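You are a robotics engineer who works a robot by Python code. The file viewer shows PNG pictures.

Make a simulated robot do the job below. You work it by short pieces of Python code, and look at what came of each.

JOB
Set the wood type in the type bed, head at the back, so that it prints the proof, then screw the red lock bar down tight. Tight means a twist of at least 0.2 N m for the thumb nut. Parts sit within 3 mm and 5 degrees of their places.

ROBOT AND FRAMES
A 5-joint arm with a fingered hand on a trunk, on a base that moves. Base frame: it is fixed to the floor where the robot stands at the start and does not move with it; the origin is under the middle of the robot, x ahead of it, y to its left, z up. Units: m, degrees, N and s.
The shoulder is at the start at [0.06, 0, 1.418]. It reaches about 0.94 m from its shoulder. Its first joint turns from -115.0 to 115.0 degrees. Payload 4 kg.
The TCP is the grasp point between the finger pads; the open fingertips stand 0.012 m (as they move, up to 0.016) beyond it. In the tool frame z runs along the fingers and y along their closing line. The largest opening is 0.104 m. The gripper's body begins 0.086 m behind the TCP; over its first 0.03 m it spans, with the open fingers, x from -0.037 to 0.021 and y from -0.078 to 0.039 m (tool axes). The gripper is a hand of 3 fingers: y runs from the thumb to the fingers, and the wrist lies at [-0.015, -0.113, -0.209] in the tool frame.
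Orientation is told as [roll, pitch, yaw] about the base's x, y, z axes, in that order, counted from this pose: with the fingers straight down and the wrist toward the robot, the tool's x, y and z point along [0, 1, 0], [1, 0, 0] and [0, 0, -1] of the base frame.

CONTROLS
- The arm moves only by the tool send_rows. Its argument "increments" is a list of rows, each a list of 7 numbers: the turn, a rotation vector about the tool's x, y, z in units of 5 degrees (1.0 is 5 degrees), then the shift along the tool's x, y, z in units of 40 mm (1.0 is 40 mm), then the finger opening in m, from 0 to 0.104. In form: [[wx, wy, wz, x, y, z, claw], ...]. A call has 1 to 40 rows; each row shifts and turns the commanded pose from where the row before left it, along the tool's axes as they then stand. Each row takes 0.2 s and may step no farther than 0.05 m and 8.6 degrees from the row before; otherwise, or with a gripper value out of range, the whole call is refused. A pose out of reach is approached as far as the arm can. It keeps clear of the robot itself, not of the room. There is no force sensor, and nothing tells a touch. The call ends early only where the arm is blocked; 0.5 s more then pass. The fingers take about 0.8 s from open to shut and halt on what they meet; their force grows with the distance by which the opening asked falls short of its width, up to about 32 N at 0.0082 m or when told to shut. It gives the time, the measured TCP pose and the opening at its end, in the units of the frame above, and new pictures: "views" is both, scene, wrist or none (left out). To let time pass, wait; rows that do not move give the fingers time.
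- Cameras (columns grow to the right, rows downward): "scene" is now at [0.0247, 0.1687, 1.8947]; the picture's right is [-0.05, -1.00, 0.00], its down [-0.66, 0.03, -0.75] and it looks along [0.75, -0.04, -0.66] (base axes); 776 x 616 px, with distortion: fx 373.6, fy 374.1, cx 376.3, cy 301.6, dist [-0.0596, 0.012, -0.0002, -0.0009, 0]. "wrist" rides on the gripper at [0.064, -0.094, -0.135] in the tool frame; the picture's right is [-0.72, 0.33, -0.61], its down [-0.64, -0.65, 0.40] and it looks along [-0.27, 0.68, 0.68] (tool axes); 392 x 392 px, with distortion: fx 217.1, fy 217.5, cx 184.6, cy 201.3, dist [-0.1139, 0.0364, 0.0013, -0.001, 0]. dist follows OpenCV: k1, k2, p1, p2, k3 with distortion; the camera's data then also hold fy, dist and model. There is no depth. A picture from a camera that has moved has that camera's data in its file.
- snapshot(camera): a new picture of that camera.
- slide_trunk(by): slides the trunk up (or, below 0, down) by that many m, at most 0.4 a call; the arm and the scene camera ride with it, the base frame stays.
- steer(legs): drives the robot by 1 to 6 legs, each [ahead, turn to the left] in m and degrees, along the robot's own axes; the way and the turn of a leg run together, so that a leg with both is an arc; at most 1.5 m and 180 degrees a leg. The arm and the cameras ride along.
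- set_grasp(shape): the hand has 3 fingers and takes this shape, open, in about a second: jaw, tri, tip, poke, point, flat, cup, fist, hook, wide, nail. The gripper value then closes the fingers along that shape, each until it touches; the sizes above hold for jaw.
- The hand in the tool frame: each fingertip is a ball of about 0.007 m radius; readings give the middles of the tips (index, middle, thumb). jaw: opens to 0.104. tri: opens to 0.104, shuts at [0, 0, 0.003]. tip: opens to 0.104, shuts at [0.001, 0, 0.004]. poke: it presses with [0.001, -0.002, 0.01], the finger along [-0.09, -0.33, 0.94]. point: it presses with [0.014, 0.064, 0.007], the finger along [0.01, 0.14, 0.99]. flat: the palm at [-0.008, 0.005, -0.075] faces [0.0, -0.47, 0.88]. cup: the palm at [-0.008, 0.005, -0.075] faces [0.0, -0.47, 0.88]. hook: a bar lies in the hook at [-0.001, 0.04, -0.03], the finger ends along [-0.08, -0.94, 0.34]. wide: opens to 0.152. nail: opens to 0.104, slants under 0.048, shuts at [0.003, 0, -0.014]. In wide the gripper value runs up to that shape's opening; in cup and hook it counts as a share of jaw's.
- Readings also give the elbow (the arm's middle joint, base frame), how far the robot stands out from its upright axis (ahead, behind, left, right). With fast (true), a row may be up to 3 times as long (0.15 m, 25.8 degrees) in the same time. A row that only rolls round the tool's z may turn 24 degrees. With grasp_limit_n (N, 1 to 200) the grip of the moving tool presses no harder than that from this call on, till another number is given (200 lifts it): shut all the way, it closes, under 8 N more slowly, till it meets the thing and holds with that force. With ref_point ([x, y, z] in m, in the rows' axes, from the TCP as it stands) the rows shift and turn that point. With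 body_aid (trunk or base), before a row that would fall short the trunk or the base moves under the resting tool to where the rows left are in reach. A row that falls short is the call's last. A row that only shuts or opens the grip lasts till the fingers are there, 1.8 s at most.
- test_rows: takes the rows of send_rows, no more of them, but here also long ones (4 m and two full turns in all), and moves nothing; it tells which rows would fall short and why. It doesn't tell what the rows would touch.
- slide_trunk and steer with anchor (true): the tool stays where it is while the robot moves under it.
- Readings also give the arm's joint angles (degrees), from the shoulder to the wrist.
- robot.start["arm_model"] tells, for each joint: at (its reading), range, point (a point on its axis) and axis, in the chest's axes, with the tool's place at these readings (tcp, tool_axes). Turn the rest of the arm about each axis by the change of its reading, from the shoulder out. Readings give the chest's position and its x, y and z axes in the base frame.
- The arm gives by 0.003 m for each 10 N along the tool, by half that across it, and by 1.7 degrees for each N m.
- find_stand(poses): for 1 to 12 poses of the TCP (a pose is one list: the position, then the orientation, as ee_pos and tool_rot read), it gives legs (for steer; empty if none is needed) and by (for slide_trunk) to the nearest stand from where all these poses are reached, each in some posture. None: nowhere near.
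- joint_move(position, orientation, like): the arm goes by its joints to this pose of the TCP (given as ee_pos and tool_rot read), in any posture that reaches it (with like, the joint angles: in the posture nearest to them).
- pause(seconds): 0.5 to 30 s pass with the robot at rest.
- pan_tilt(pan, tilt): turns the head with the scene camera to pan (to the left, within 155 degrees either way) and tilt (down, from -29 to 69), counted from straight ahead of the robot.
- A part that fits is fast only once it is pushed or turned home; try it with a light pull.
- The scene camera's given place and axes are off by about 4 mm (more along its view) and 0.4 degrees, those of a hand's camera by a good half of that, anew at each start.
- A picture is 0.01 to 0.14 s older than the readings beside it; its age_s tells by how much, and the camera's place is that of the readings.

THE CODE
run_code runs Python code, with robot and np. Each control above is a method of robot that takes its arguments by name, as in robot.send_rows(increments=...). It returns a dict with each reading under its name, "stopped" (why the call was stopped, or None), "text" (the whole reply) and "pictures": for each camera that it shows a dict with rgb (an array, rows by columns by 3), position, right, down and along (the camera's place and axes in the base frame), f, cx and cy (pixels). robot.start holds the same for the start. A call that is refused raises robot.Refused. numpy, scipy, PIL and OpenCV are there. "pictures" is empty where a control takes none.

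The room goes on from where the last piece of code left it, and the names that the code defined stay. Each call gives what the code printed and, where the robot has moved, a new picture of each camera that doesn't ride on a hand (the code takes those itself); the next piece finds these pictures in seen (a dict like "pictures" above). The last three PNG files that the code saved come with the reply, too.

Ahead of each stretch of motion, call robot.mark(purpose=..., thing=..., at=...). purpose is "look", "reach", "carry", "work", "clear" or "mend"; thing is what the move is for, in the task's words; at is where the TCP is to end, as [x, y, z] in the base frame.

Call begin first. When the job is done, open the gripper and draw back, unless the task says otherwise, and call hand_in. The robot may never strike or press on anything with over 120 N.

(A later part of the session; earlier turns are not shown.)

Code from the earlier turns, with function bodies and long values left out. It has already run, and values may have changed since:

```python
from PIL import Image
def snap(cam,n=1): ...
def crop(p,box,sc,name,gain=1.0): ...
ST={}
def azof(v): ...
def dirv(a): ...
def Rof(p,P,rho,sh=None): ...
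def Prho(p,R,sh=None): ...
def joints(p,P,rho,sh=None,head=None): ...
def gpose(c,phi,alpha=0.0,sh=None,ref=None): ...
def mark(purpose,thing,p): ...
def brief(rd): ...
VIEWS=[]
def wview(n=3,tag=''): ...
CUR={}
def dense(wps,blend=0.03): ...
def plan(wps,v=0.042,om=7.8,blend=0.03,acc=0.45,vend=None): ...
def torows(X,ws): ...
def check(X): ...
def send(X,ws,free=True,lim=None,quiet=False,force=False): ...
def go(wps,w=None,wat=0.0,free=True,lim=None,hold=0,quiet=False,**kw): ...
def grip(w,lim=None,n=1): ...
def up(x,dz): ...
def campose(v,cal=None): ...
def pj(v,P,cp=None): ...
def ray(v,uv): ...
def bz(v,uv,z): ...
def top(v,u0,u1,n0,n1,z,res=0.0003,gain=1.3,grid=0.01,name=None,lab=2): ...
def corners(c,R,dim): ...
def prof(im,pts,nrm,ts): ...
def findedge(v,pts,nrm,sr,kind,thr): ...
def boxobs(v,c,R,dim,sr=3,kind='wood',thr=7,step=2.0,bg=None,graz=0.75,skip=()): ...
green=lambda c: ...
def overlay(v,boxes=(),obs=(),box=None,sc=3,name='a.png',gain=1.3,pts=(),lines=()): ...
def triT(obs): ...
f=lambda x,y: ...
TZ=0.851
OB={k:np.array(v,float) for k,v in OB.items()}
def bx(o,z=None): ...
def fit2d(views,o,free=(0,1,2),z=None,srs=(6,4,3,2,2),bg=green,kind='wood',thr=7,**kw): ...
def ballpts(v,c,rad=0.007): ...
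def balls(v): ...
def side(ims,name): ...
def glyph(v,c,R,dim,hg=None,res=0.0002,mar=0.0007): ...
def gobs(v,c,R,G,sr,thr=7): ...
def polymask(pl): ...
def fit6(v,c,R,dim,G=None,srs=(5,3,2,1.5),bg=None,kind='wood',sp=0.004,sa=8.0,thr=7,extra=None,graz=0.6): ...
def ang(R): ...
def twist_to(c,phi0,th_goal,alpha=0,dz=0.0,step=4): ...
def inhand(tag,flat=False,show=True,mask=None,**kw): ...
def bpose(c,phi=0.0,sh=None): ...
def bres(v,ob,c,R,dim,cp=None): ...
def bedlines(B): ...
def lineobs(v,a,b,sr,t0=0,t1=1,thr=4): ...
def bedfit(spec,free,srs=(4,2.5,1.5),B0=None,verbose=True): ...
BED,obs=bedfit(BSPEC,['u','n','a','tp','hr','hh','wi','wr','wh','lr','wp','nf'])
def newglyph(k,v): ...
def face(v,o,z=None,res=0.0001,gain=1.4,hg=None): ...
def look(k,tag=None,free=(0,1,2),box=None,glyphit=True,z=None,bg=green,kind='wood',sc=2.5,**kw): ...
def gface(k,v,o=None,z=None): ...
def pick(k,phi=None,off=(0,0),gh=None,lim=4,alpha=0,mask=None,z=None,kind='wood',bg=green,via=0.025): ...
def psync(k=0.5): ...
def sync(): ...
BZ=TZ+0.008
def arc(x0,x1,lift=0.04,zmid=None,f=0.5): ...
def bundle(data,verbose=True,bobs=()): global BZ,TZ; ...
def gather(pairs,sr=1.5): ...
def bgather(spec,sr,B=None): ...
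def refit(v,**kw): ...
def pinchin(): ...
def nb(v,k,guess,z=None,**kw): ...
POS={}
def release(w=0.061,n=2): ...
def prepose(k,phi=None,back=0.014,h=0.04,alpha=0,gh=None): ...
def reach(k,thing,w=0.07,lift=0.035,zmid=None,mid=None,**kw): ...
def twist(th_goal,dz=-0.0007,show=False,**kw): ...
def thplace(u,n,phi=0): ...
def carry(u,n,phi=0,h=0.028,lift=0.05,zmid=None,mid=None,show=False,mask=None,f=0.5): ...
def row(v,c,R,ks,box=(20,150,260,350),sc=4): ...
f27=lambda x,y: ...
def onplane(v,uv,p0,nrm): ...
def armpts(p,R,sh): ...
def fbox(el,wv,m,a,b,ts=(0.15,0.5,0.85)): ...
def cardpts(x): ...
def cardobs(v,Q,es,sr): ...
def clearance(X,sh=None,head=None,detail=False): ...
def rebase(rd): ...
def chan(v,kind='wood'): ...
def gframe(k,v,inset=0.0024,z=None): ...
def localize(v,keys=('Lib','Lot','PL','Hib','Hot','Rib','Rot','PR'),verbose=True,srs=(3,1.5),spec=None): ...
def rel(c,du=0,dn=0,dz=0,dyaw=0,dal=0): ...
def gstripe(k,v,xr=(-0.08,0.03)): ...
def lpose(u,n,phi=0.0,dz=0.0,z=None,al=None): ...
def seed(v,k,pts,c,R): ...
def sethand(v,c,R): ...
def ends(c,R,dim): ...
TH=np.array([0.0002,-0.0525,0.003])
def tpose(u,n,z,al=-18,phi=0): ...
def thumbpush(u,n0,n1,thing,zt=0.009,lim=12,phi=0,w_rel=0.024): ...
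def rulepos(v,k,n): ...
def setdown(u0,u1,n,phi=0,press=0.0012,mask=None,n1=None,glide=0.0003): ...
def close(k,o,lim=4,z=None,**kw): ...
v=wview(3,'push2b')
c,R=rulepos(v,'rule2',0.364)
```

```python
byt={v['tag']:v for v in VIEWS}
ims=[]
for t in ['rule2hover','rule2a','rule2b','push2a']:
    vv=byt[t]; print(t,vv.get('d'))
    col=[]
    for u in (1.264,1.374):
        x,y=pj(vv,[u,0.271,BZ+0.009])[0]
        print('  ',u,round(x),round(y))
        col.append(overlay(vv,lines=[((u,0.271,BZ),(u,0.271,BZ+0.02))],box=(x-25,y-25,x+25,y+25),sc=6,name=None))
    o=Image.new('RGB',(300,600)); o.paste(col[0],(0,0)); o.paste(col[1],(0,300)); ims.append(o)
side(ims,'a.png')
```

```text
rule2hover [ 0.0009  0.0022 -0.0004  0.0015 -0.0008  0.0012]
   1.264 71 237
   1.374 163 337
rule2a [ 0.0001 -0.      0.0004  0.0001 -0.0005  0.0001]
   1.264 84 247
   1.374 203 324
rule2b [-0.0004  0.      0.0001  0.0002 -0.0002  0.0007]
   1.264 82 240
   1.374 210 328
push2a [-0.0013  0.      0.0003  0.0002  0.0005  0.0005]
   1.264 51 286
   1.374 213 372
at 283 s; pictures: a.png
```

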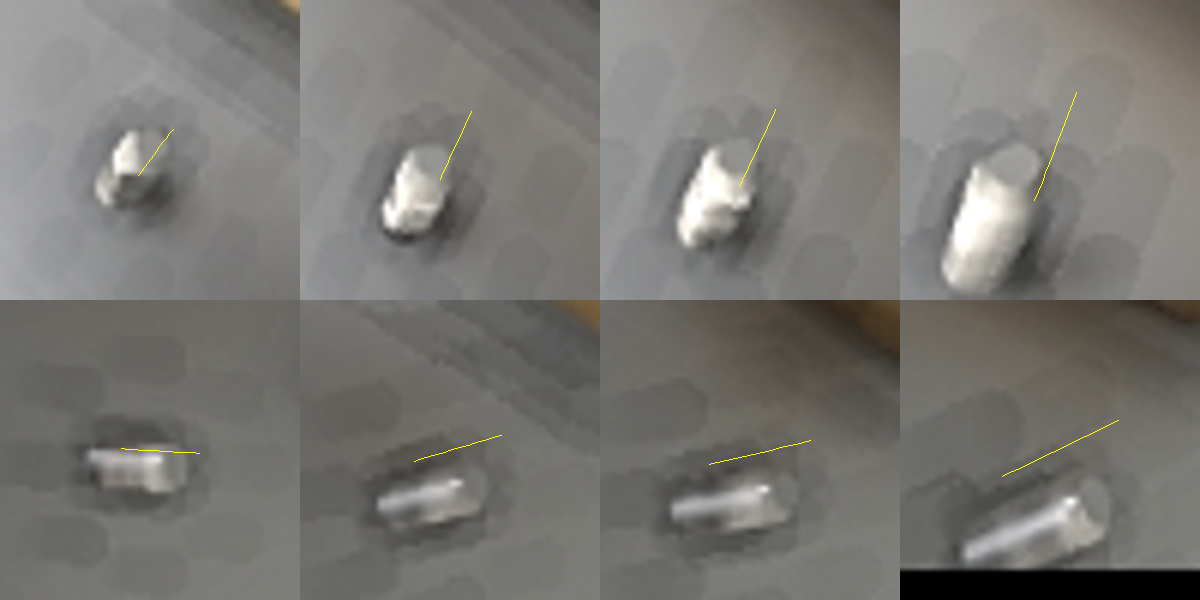

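```python
T4=['rule2hover','rule2a','rule2b','push2a']
Lt=[(69.3,236.2),(79.7,248.7),(78.7,241.5),(44.3,288)]; Rt=[(165.5,340),(205.5,330.5),(214.5,335.3),(219.5,380.3)]
for pts in (Lt,Rt):
    print(triT([(byt[t],np.array(p)) for t,p in zip(T4,pts)]))
    print([bz(byt[t],[p],BZ+0.02)[0][:2].round(4) for t,p in zip(T4,pts)])
Lb=[(46+118/6-.5,212+188/6-.5),(59+105/6-.5,222+215/6-.5),(57+103/6-.5,215+223/6-.5),(26+72/6-.5,261+265/6-.5)]
Rb=[(138+112/6-.5,312+168/6-.5),(178+100/6-.5,299+210/6-.5),(185+95/6-.5,303+215/6-.5)]
print([bz(byt[t],[p],BZ)[0][:2].round(4) for t,p in zip(T4,Lb)]);print([bz(byt[t],[p],BZ)[0][:2].round(4) for t,p in zip(T4,Rb)])
```

```text
(array([1.2609, 0.2738, 0.8589]), [[-1.1, 0.2], [0.5, -1.2], [-0.6, -0.2], [1.5, 1.1]])
[array([1.2637, 0.2667]), array([1.2641, 0.2629]), array([1.2645, 0.2637]), array([1.2639, 0.2629])]
(array([1.3777, 0.268 , 0.8712]), [[-0.4, 2.9], [0.9, -1.4], [-0.8, -0.7], [-1.0, -1.3]])
[array([1.3713, 0.2664]), array([1.3713, 0.2624]), array([1.3718, 0.2633]), array([1.3711, 0.2627])]
[array([1.2638, 0.2679]), array([1.2635, 0.2648]), array([1.2638, 0.2651]), array([1.2634, 0.2633])]
[array([1.3743, 0.2682]), array([1.3739, 0.2641]), array([1.374 , 0.2646])]
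at 283 s; pictures: none, as the robot has not moved
```

```python
STUD=np.array([[1.2637,0.2645],[1.3738,0.2645]])
print('theta place',thplace(1.259,0.312),thplace(1.319,0.312),thplace(1.379,0.312))
for ph in (40,35,30,20,0,-10,-15):
    g,pre,th=prepose('cut2',phi=ph); print(ph,'%.1f'%th,joints(g[:3],g[3],g[4]),clearance(g,detail=True),clearance(pre)['card'])
print(OB['cut2'])
for v_ in VIEWS:
    c=np.r_[OB['cut2'][:2],TZ+0.022]; cp=campose(v_); uv=pj(v_,c)[0]; d=np.linalg.norm(c-cp[0])
    if d<0.3 and 10<uv[0]<380 and 10<uv[1]<380: print(v_['id'],v_['tag'],uv.round(),round(d,3),round((cp[0][2]-c[2])/d,2))
```

```text
theta place 19.223703853844153 9.57579397528152 0.2637074826017196
40 -16.0 (array([-21.5176,  99.5573,  40.6305,  -0.077 , -25.4221]), np.float64(0.6768270647200237)) {'table': 0.012, 'wall': 0.031, 'card': 0.067, 'rwall': 0.704, 'body,wrist,cam,fore': [0.105, 0.072, 0.077, 0.067]} 0.054
35 -12.0 (array([-21.1618, 100.1097,  38.8175,   2.3964, -19.4288]), np.float64(0.6794437394328955)) {'table': 0.012, 'wall': 0.027, 'card': 0.07, 'rwall': 0.702, 'body,wrist,cam,fore': [0.109, 0.076, 0.078, 0.07]} 0.053
30 -8.2 (array([-20.8119, 100.5315,  37.5547,   4.088 , -13.5136]), np.float64(0.6811658876731103)) {'table': 0.013, 'wall': 0.023, 'card': 0.074, 'rwall': 0.699, 'body,wrist,cam,fore': [0.113, 0.08, 0.079, 0.074]} 0.053
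20 -1.1 (array([-20.1372, 100.7872,  36.9337,   5.2157,  -1.7911]), np.float64(0.6819824222231082)) {'table': 0.013, 'wall': 0.017, 'card': 0.08, 'rwall': 0.693, 'body,wrist,cam,fore': [0.119, 0.086, 0.084, 0.08]} 0.055
0 13.6 (array([-18.9446,  99.2993,  42.5129,  -0.9569,  21.9605]), np.float64(0.6739312641199722)) {'table': 0.012, 'wall': 0.013, 'card': 0.092, 'rwall': 0.676, 'body,wrist,cam,fore': [0.126, 0.097, 0.093, 0.092]} 0.062
-10 22.5 (array([-18.4645,  98.5913,  47.16  ,  -8.2422,  34.5038]), np.float64(0.6660056616965249)) {'table': 0.01, 'wall': 0.016, 'card': 0.095, 'rwall': 0.667, 'body,wrist,cam,fore': [0.127, 0.101, 0.095, 0.097]} 0.064
-15 27.7 (array([-18.2638,  98.6407,  49.4729, -13.182 ,  41.1404]), np.float64(0.6616520819515256)) {'table': 0.009, 'wall': 0.019, 'card': 0.096, 'rwall': 0.662, 'body,wrist,cam,fore': [0.128, 0.103, 0.096, 0.1]} 0.065
[ 1.1586  0.7426 40.2292  0.0535  0.0513  0.0202]
33 prerule1 [47. 50.] 0.252 0.65
34 rule1held [55. 13.] 0.206 0.55
76 preO2 [190. 197.] 0.294 0.36
77 O2held [216. 211.] 0.274 0.23
78 O2tw [154. 141.] 0.237 0.6
at 283 s; pictures: none, as the robot has not moved
```

```python
def leave_to(k,thing,w=0.07,bk=0.011,lift=0.04,zmid=None,mid=None,f=0.5,**kw):
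    g,pre,th=prepose(k,**kw); mark('reach',thing,g)
    b=CUR['X'].copy(); b[1]-=bk; b[2]+=0.002
    wps=[b]+arc(b,pre,lift,zmid,f)
    if mid is not None: wps[2][:3]=mid
    kw2=dict(v=[0.008,0.025,0.042,0.042],blend=[0.004,0.02,0.12])
    X,idx=plan(wps,**kw2); cl=clearance(X[4:]); print('theta %.1f'%th,cl,len(X),check(X)[1].any())
    assert cl['card']>0.005 and cl['wall']>0
    go(wps,w=w,wat=2.0,**kw2)
leave_to('cut2','mushroom cut',phi=38)
v,o2=look('cut2',kind='rg',sc=2.5)
face(v,o2).save('b.png')
```

```text
theta -14.3 {'table': 0.052, 'wall': 0.04, 'card': 0.04, 'rwall': 0.546} 14 False
t 286.9 rows 14 err mm [0.2 0.3 0.6] deg [ 0.  -0.  -0.2] w 0.072  
cut2 was [ 1.1586  0.7426 40.2292] now [ 1.1563  0.7433 40.0835  0.0535  0.0513  0.0202] n 97 rms 0.34
at 287 s; pictures: scene, a.png, b.png
```

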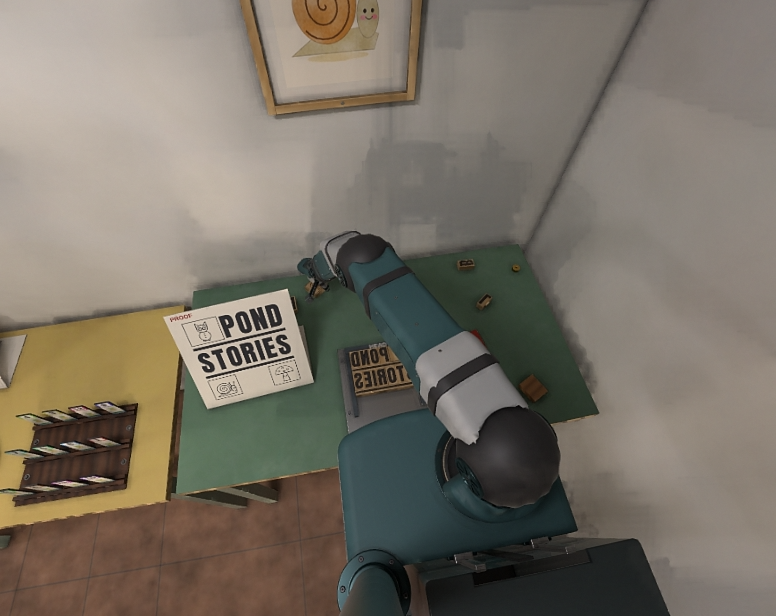

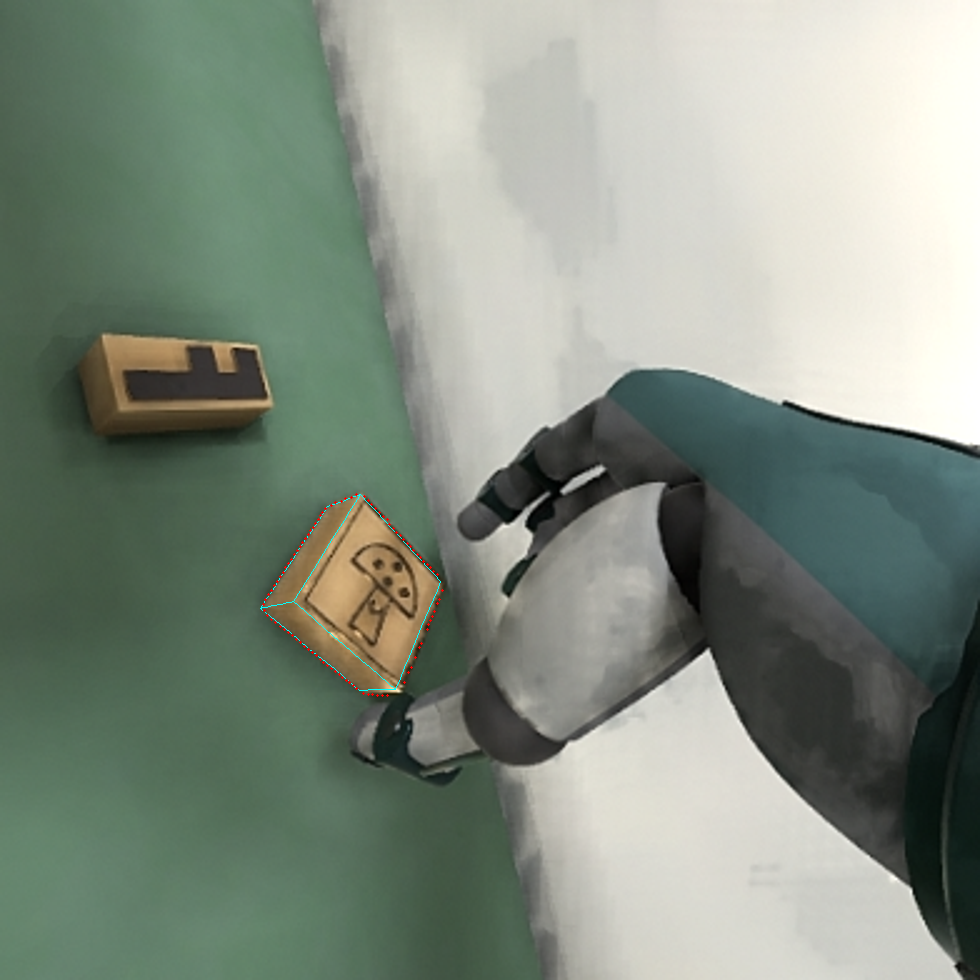

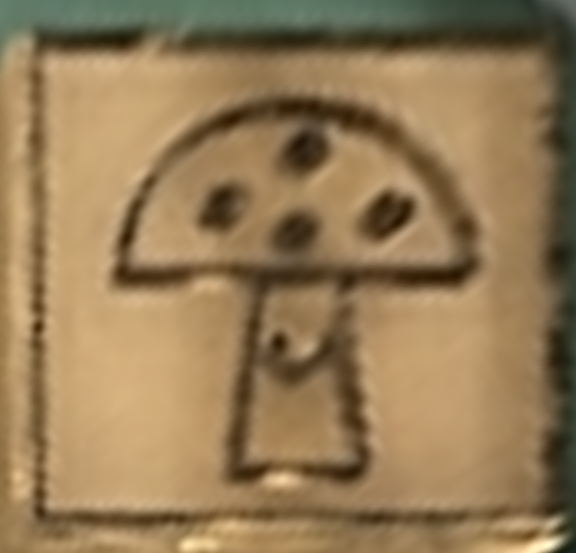

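```python
o3,obs,e=fit2d([v],o2,free=(0,1,2,3),kind='rg',graz=0.4); print(o3,e)
o4,obs,e=fit2d([v,byt['prerule1'],byt['O2tw']],o2,free=(0,1,2,3),kind='rg',graz=0.4); print(o4,e)
o5,obs,e=fit2d([v],o2,free=(0,1,2,3,4,5),kind='rg',graz=0.4); print(o5,e)
OB['cut2']=o3.copy(); gframe('cut2',v)
print(OB['cat'])
```

```text
[ 1.1574  0.7442 40.0679  0.0565  0.0513  0.0202] 0.22148062596730753
[ 1.1593  0.7437 40.2392  0.0557  0.0513  0.0202] 0.7565737157395149
[ 1.1573  0.7444 40.1126  0.0565  0.0518  0.0203] 0.1255073893069132
frame [np.float64(22.6), np.float64(-23.3), np.float64(24.7), np.float64(-25.6)]
[ 0.9833  0.6852 54.67    0.062   0.0508  0.0208]
at 287 s; pictures: none, as the robot has not moved
```

```python
OB['cut2'][3]=0.056
v,c,R=pick('cut2',phi=38,off=(-0.002,0),lim=6,kind='rg')
```

```text
theta -14.2
t 288.4 rows 5 err mm [ 1.5 -0.  -1.6] deg [ 0.1 -0.1 -0.1] w 0.072  
grip t 290.3 w 0.0475 tips [0.0005, 0.03, 0.0041] [0.0, -0.0315, 0.003] dp [ 1.7  0.  -1.8]
cut2 at [1.1572 0.7447 0.8505] yaw,tilts [40.3  0.4  1.1] rms 0.22 n [126, 66] sd [0.2 0.2 0.3 0.3 0.2 0.2] pinch in block [-1.1 -1.5 14.6]
at 290 s; pictures: scene, a.png
```

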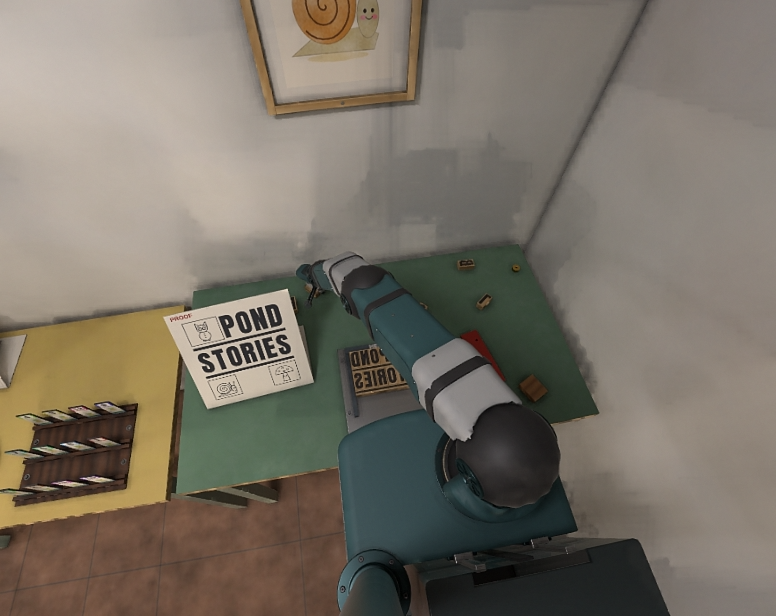

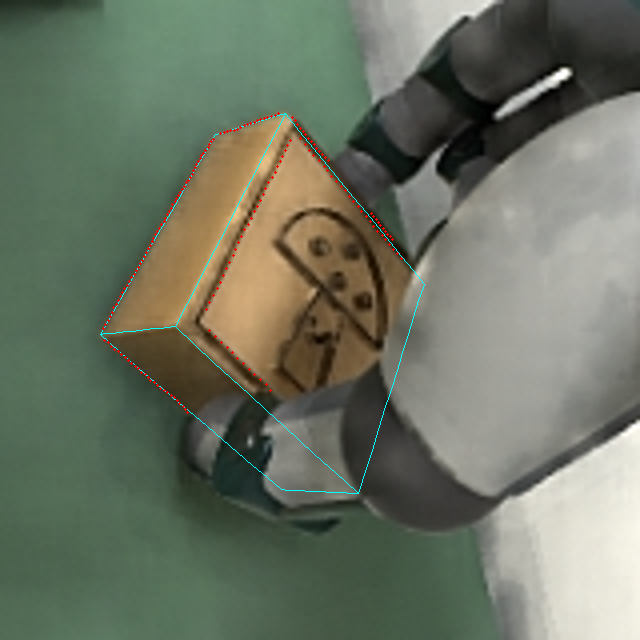

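```python
mark('carry','mushroom cut',[1.261,0.311,BZ+0.018])
v,c,R=twist(23,show=True,kind='rg')
print(bpose([1.263,0.311,BZ],0))
```

```text
twist to -10.3 {'table': 0.009, 'wall': 0.013, 'card': 0.067, 'rwall': 0.669}
t 293.2 rows 13 err mm [ 1.4 -0.8 -1.5] deg [ 0.  -0.  -0.1] w 0.0466  
cut2 at [1.1596 0.7424 0.853 ] yaw,tilts [-7.3  0.4 -0.5] rms 0.34 n [115, 69] sd [0.1 0.2 0.4 0.3 0.4 0.2] pinch in block [-2.1 -0.5 11.7]
(array([ 1.2621,  0.3124,  0.8756, -4.9023, 33.7393]), array([-0.0388,  0.0791, -1.7033]))
at 293 s; pictures: scene, a.png
```

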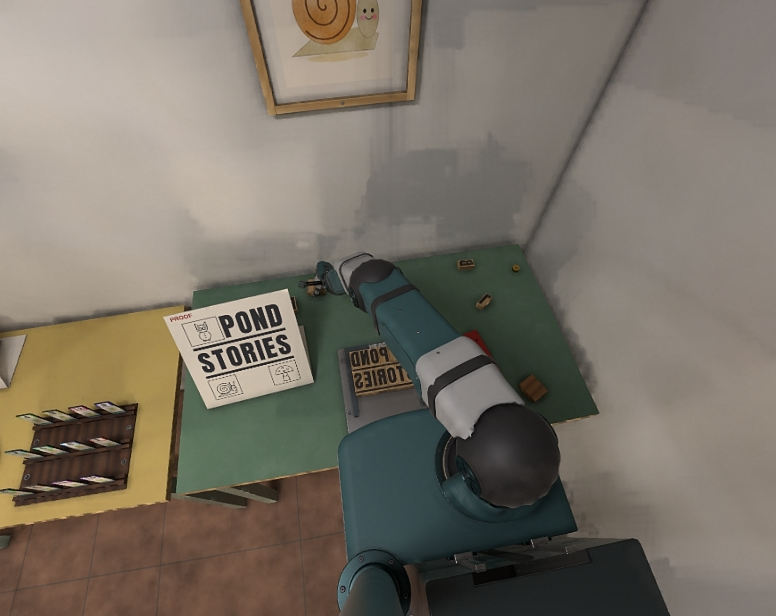

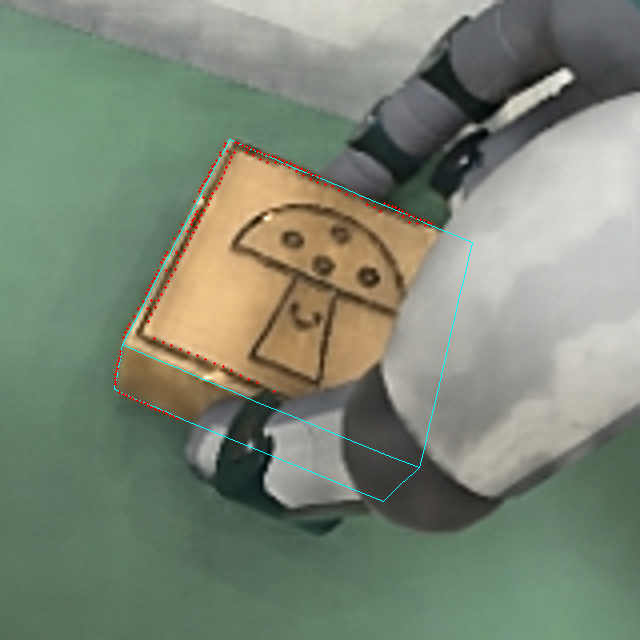

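```python
v,c,R=carry(1.265,0.310,h=0.030,lift=0.045,zmid=0.95,show=False)
localize(v,spec=[('Lot',0.1,1),('PL',),('PF',),('Let',),('Hot',0,0.4)])
c,R=refit(v,kind='chr'); ends(c,R,OB['cut2'][3:6])
c2,R2=rulepos(v,'rule2',0.362)
overlay(v,[(c,R,OB['cut2'][3:6]),(c2,R2,OB['rule2'][3:6])],lines=[bedlines(BED)[k] for k in('Lit','Lot','PL','Rib','Rit','PF','Let')]+[((*s,BZ),(*s,BZ+0.018)) for s in STUD],sc=2.5)
```

```text
{'table': 0.046, 'wall': 0.02, 'card': 0.029, 'rwall': 0.552}
t 296.3 rows 14 err mm [ 1.2 -0.8  0.7] deg [ 0.3  0.1 -0.2] w 0.0463  
cut2 at [1.2623 0.3108 0.8878] yaw,tilts [-1.   0.2  5.4] rms 0.28 n [90, 70] sd [0.1 0.2 0.4 0.3 0.6 0.3] pinch in block [ 0.4 -2.  15.8]
view shift mm [ 0.2  2.3 -0.9] deg [ 0.03 -0.03  0.05] [('Lot', 49, -0.26), ('PL', 60, 0.27), ('PF', 18, 0.4), ('Let', 6, 0.36), ('Hot', 26, -0.43)]
refit [1.2624 0.3132 0.8869] [-0.8  0.3  5.7] pinch [ 0.1 -4.4 16.7]
ends bottom [1.2345 0.3136 0.8896] [1.2902 0.3128 0.8841] rails 1.2323 1.4054 plate 0.861
rule2 [1.3188 0.3639 0.861 ] [ 1.2  0.1 -0. ] 0.57
at 296 s; pictures: scene, a.png
```

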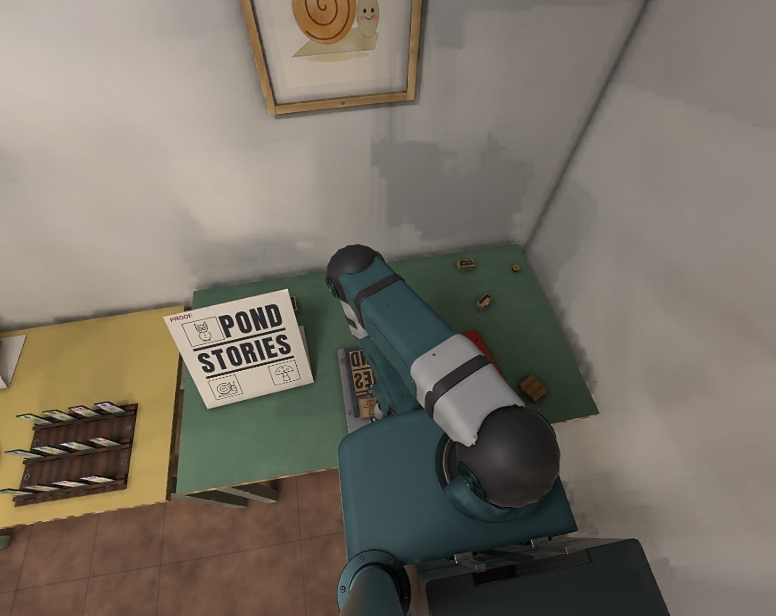

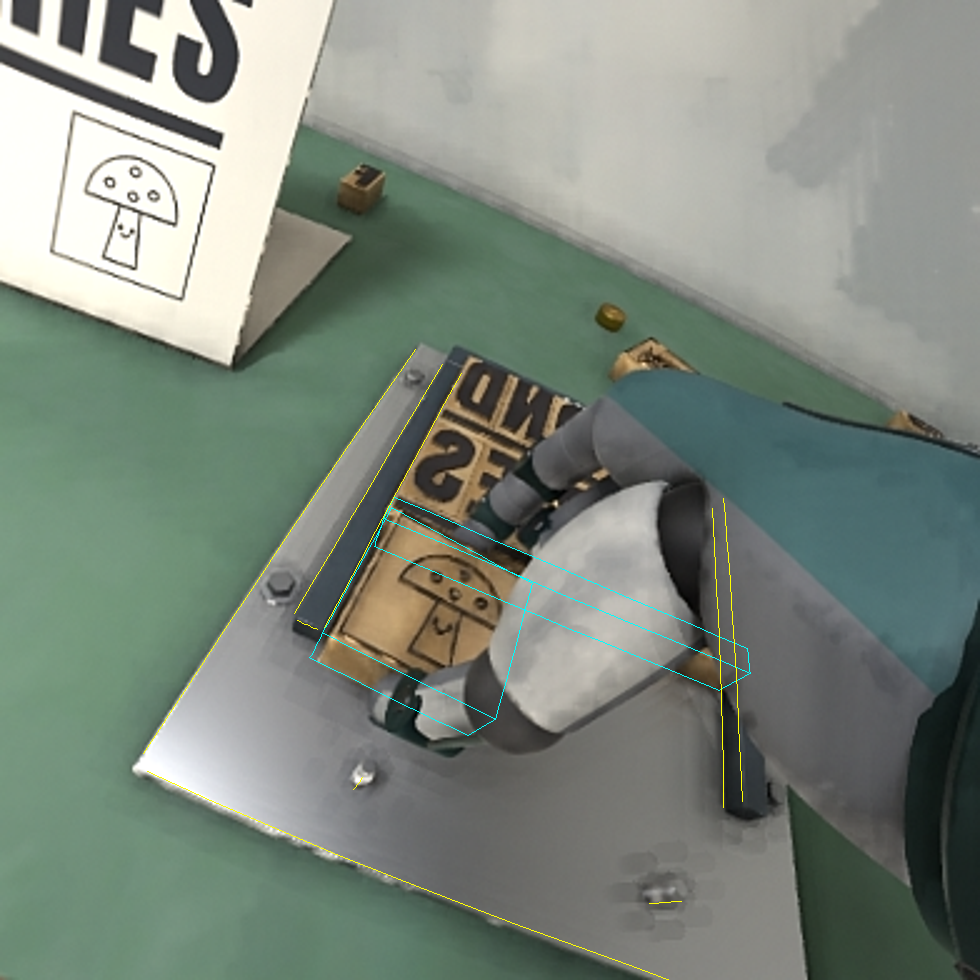

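```python
dz=BZ-c[2]
# c is in the localized frame; rel() works with offsets
cl=c-v['d'][:3]
a=rel(cl,du=0.001,dn=-0.0015,dz=dz+0.008,dyaw=0.8); b=rel(cl,du=0.001,dn=-0.0015,dz=dz-0.0005,dyaw=0.8); c_=rel(cl,du=-0.0028,dn=-0.0015,dz=dz,dyaw=0.8)
go([a,b,c_],v=[0.015,0.007,0.005],blend=[0.003,0.0005],free=False)
v,c,R=inhand('cut2set',kind='chr',flat=True,show=False)
localize(v,spec=[('Lot',0.1,1),('PL',),('PF',),('Let',),('Hot',0,0.4)])
c,R=refit(v,kind='chr'); ends(c,R,OB['cut2'][3:6])
overlay(v,[(c,R,OB['cut2'][3:6])],lines=[bedlines(BED)[k] for k in('Lit','Lot','PL','Rib','Rit','PF','Let')]+[((*s,BZ),(*s,BZ+0.018)) for s in STUD]+balls(v),box=(60,130,280,350),sc=4)
print([ST['p']+ST['R']@ST['tips'][i] for i in (0,2)])
```

```text
t 297.9 rows 5 err mm [ 0.7  0.5 -1.8] deg [ 0.2 -0.2 -0. ] w 0.0463  
cut2 at [1.2623 0.3102 0.8598] yaw,tilts [-0.1  0.3  4.1] rms 0.31 n [140, 69] sd [0.1 0.2 0.4 0.3 0.4 0.2] pinch in block [-2.  -1.9 15.6]
view shift mm [-0.1  2.5 -0.1] deg [ 0.07 -0.02  0.  ] [('Lot', 49, -0.18), ('PL', 60, 0.19), ('PF', 24, 0.15), ('Let', 6, 0.09), ('Hot', 26, -0.06)]
refit [1.2622 0.3129 0.8598] [-0.1  0.4  4.1] pinch [-1.9 -4.6 15.5]
ends bottom [1.2343 0.3129 0.8618] [1.2902 0.3129 0.8579] rails 1.2323 1.4054 plate 0.861
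[array([1.2628, 0.3408, 0.8745]), array([1.2606, 0.2787, 0.8757])]
at 298 s; pictures: scene, a.png
```

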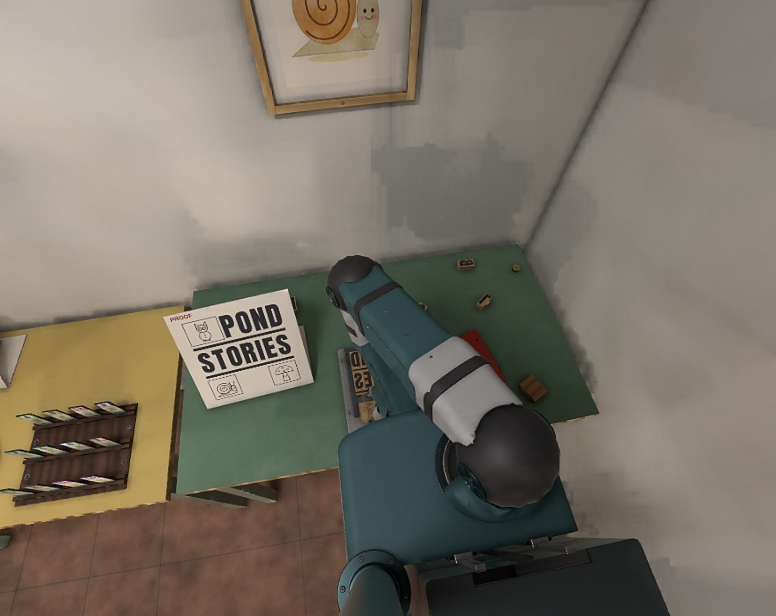

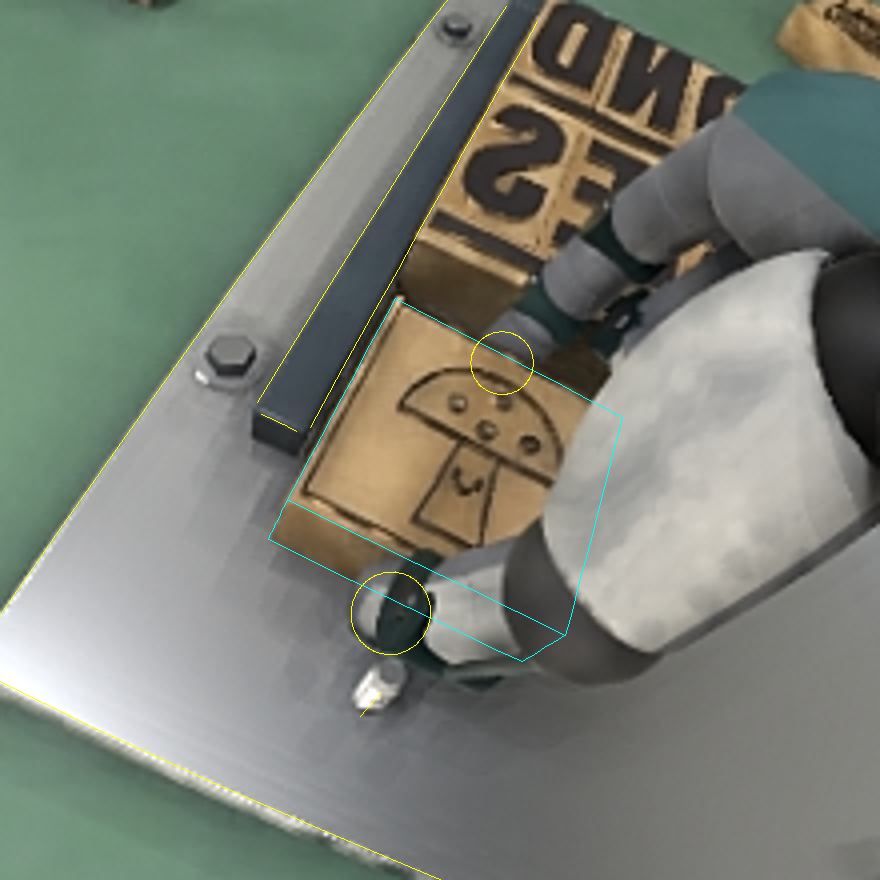

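```python
go([rel(c-v['d'][:3],du=-0.003,dn=0.0005,dz=0.0003)],v=0.004,free=False)
print(TH)
def pivotpush(u1,n1,thing,w=0.057,zt=0.0125,al=-19,phi=0,lim=12,vp=0.008,dry=False):
    # open a little, tip the hand about the thumb so that the index clears the type, push with the thumb
    th=np.array([0.0002,-(w/2+0.0078),0.003])
    p=CUR['p']+CUR['R']@th; y=CUR['R'][:,1]; al0=-np.degrees(np.arcsin(y[2])); ph0=azof(y)
    P=lambda c,ph,a:gpose(c,ph,a,ref=th)[0]
    wps=[P(p+[0,0.0005*f,0],ph0+(phi-ph0)*f,al0+(al-al0)*f) for f in (0.33,0.66,1)]+[P([u1,n1,p[2] if zt is None else BZ+zt],phi,al)]
    X,idx=plan(wps,v=[0.015,0.015,0.015,vp],om=6,blend=0.002)
    print('thumb from',p,clearance(X),check(X)[1].any(),len(X))
    if dry:
        for x in X: R_=Rof(x[:3],x[3],x[4]); print((x[:3]+R_@th).round(4),(x[:3]+R_@[0,w/2+0.0073,0.004]).round(4))
        return
    mark('work',thing,wps[-1]); release(w); send(X,[w]*len(X),free=False,lim=lim)
v,c,R=inhand('cut2set2',kind='chr',flat=True,show=False)
pivotpush(1.259,0.3025,'mushroom cut',dry=True)
```

```text
t 298.8 rows 3 err mm [ 0.9  0.  -1.5] deg [ 0.1 -0.1  0.1] w 0.0464  
[ 0.0002 -0.0525  0.003 ]
cut2 at [1.2608 0.3058 0.8666] yaw,tilts [ 1.  -9.2  2.7] rms 0.28 n [137, 60] sd [0.1 0.3 0.5 0.4 0.4 0.2] pinch in block [-2.6  0.8  9.6]
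thumb from [1.2564 0.2739 0.878 ] {'table': 0.016, 'wall': 0.434, 'card': 0.143, 'rwall': 0.533} False 9
[1.2565 0.2739 0.878 ] [1.2591 0.3459 0.8782]
[1.2565 0.274  0.878 ] [1.2585 0.3459 0.8827]
[1.2565 0.2741 0.8779] [1.2576 0.3452 0.8895]
[1.2565 0.2742 0.8779] [1.2567 0.3439 0.8964]
[1.2566 0.2763 0.8776] [1.2563 0.3448 0.9002]
[1.2573 0.284  0.8764] [1.2571 0.3525 0.899 ]
[1.258  0.2918 0.8752] [1.2578 0.3603 0.8978]
[1.2587 0.2992 0.8741] [1.2585 0.3677 0.8966]
[1.259  0.3025 0.8735] [1.2588 0.371  0.8961]
at 299 s; pictures: scene
```

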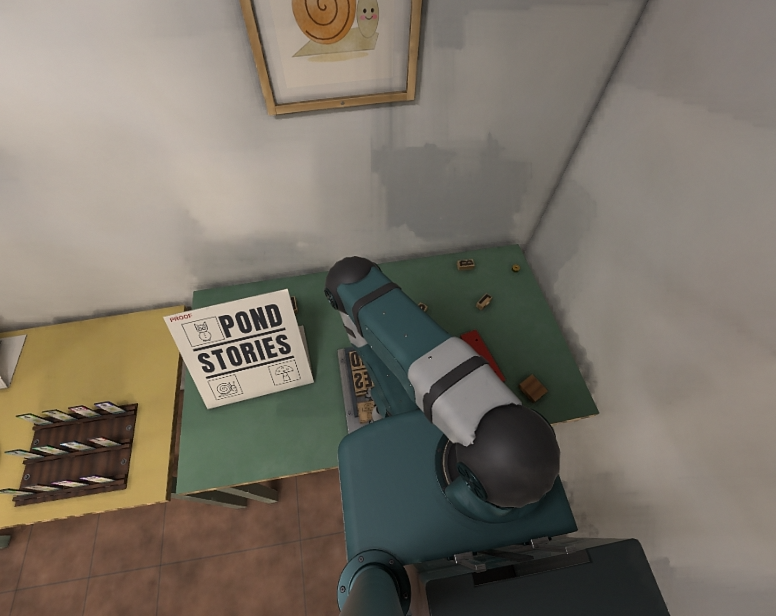

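```python
v0=VIEWS[-2]
i1=overlay(v0,box=(100,170,240,310),sc=4,name=None); i2=overlay(v,box=(100,170,240,310),sc=4,name=None); side([i1,i2],'a.png')
localize(v,spec=[('Lot',0.1,1),('PL',),('PF',),('Let',),('Hot',0,0.4)])
b,o=nb(v,'cut2',[1.261,0.313,0]); overlay(v,[b],o,box=(100,170,240,310),sc=5,name='b.png')
```

```text
view shift mm [-0.1  2.2 -0.3] deg [ 0.05 -0.02  0.03] [('Lot', 49, -0.25), ('PL', 60, 0.22), ('PF', 16, 0.2), ('Let', 6, 0.16), ('Hot', 26, -0.04)]
  cut2 [1.2609 0.3122 0.861 ] [-0.1  0.3  0.5] rms 0.36 [136, 67]
at 299 s; pictures: a.png, b.png
```

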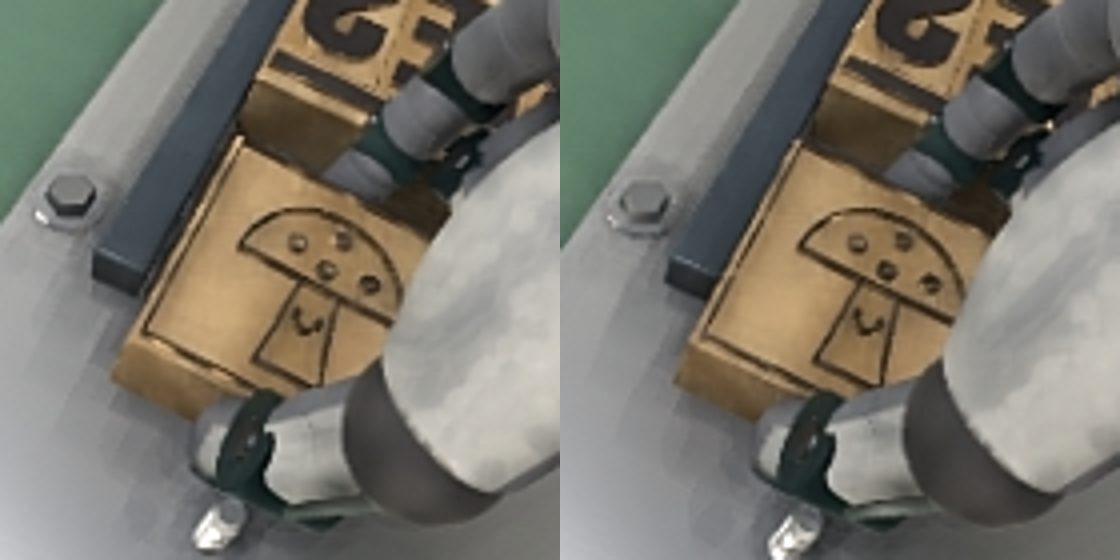

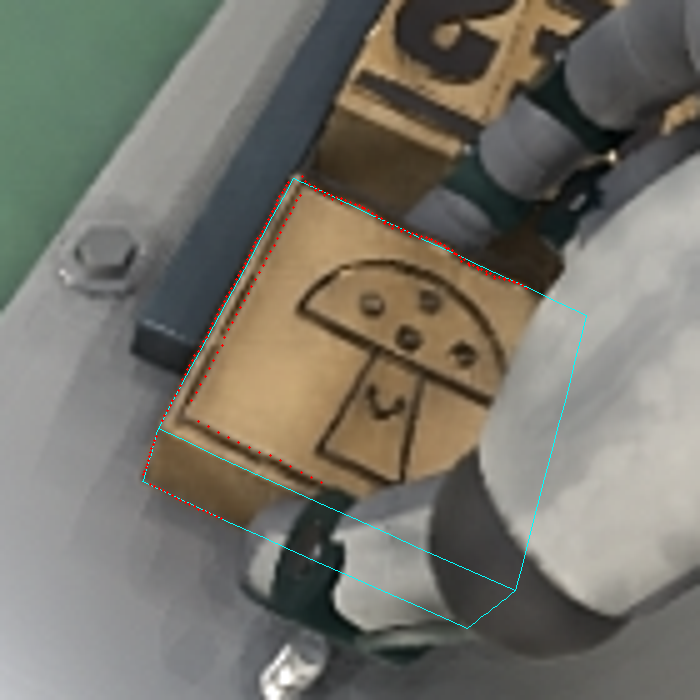

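```python
pivotpush(1.2585,0.3012,'mushroom cut',w=0.056,zt=0.0135)
v=wview(3,'cut2push'); print(ST['p']+ST['R']@ST['tips'][2],ST['tips'][2])
localize(v,spec=[('Lot',0.1,1),('PL',),('PF',),('Let',),('Hot',0,0.4)])
b,o=nb(v,'cut2',[1.261,0.332,0]); c2,R2=rulepos(v,'rule2',0.364)
overlay(v,[b],o,box=(60,130,280,350),sc=4,lines=[bedlines(BED)[k] for k in('Lit','Lot','PL','Rib','Rit','PF','Let')]+[((*s,BZ),(*s,BZ+0.018)) for s in STUD])
```

```text
thumb from [1.2565 0.2744 0.878 ] {'table': 0.017, 'wall': 0.435, 'card': 0.144, 'rwall': 0.533} False 9
released 0.0557
t 303.2 rows 9 err mm [ 1.2 -1.5 -1.2] deg [ 0.1 -0.1 -0.1] w 0.0593  
[1.2606 0.2978 0.872 ] [-0.0009 -0.038   0.0031]
view shift mm [-0.2  0.8 -0. ] deg [-0.   -0.01  0.03] [('Lot', 44, -0.25), ('PL', 55, 0.24), ('PF', 8, -0.29), ('Let', 7, -1.37), ('Hot', 26, -0.29)]
  cut2 [1.2599 0.3309 0.8593] [ 0.1 -0.7  0.3] rms 0.37 [136, 76]
rule2 [1.317  0.3638 0.861 ] [-0.4  0.2 -0.1] 0.64
at 303 s; pictures: scene, a.png
```

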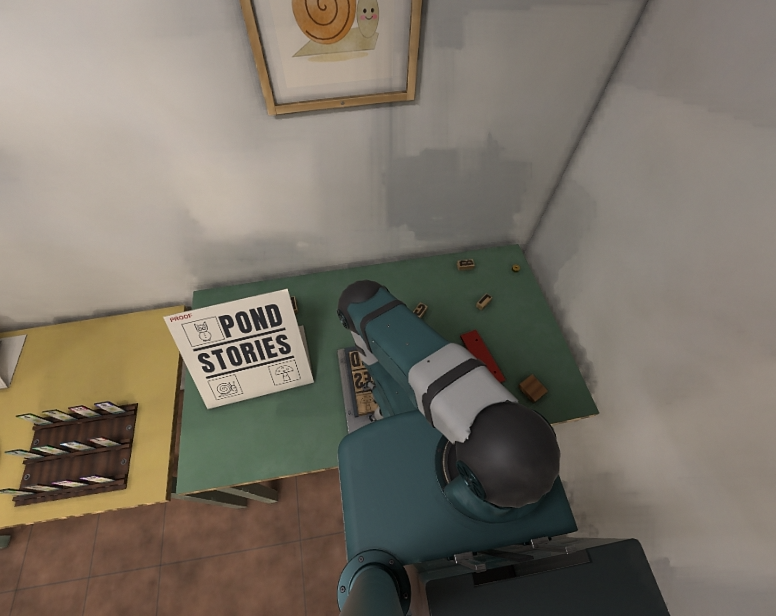

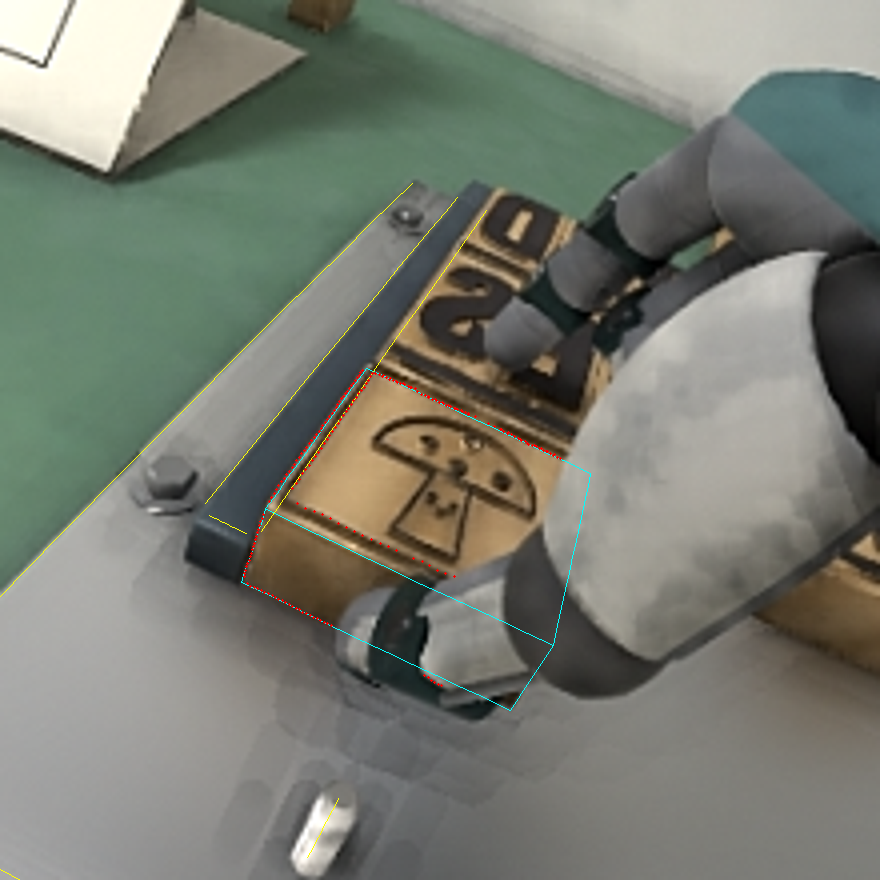

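```python
POS['cut2']=np.array([1.2605,0.332,0])
leave_to('sp','spacer',bk=0.007,lift=0.04,w=0.072,gh=0.013)
v=wview(3,'presp')
overlay(v,[bx(OB['sp'])],sc=2.5,gain=1.6)
```

```text
theta 4.0 {'table': 0.051, 'wall': 0.45, 'card': 0.228, 'rwall': 0.168} 16 False
t 307.2 rows 16 err mm [ 3.8  0.8 -2.9] deg [-0.1  0.2 -0. ] w 0.0757
at 307 s; pictures: scene, a.png
```

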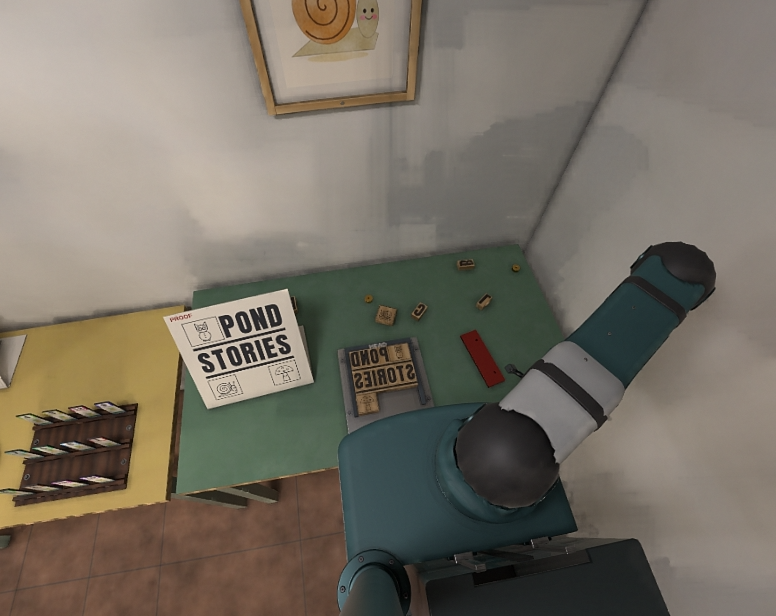

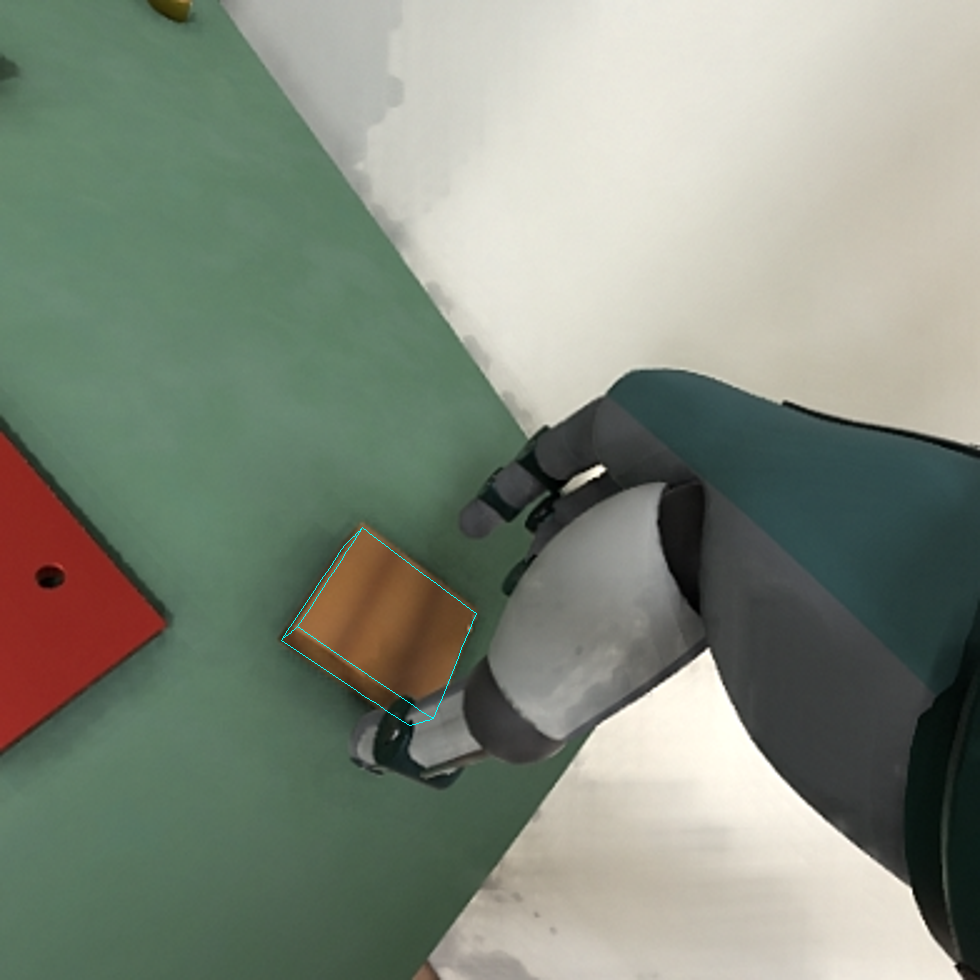

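```python
o=OB['sp'].copy(); o[4]=0.0513
o5,obs,e=fit2d([v],o,free=(0,1,2,3,4,5),kind='rg',graz=0.2); print(o5,e)
o3,obs,e=fit2d([v],o,free=(0,1,2,3,5),kind='rg',graz=0.2); print(o3,e)
overlay(v,[bx(o3)],obs,box=(100,195,210,305),sc=7,gain=2)
S1=snap('scene',6); crop(S1,(320,250,550,430),5,'b.png',1.5)
```

```text
[  1.7273   0.2904 -65.7115   0.0623   0.0552   0.0125] 0.1374410962928892
[  1.725    0.2907 -65.6113   0.0598   0.0513   0.0179] 0.13728184961402717
at 307 s; pictures: a.png, b.png
```

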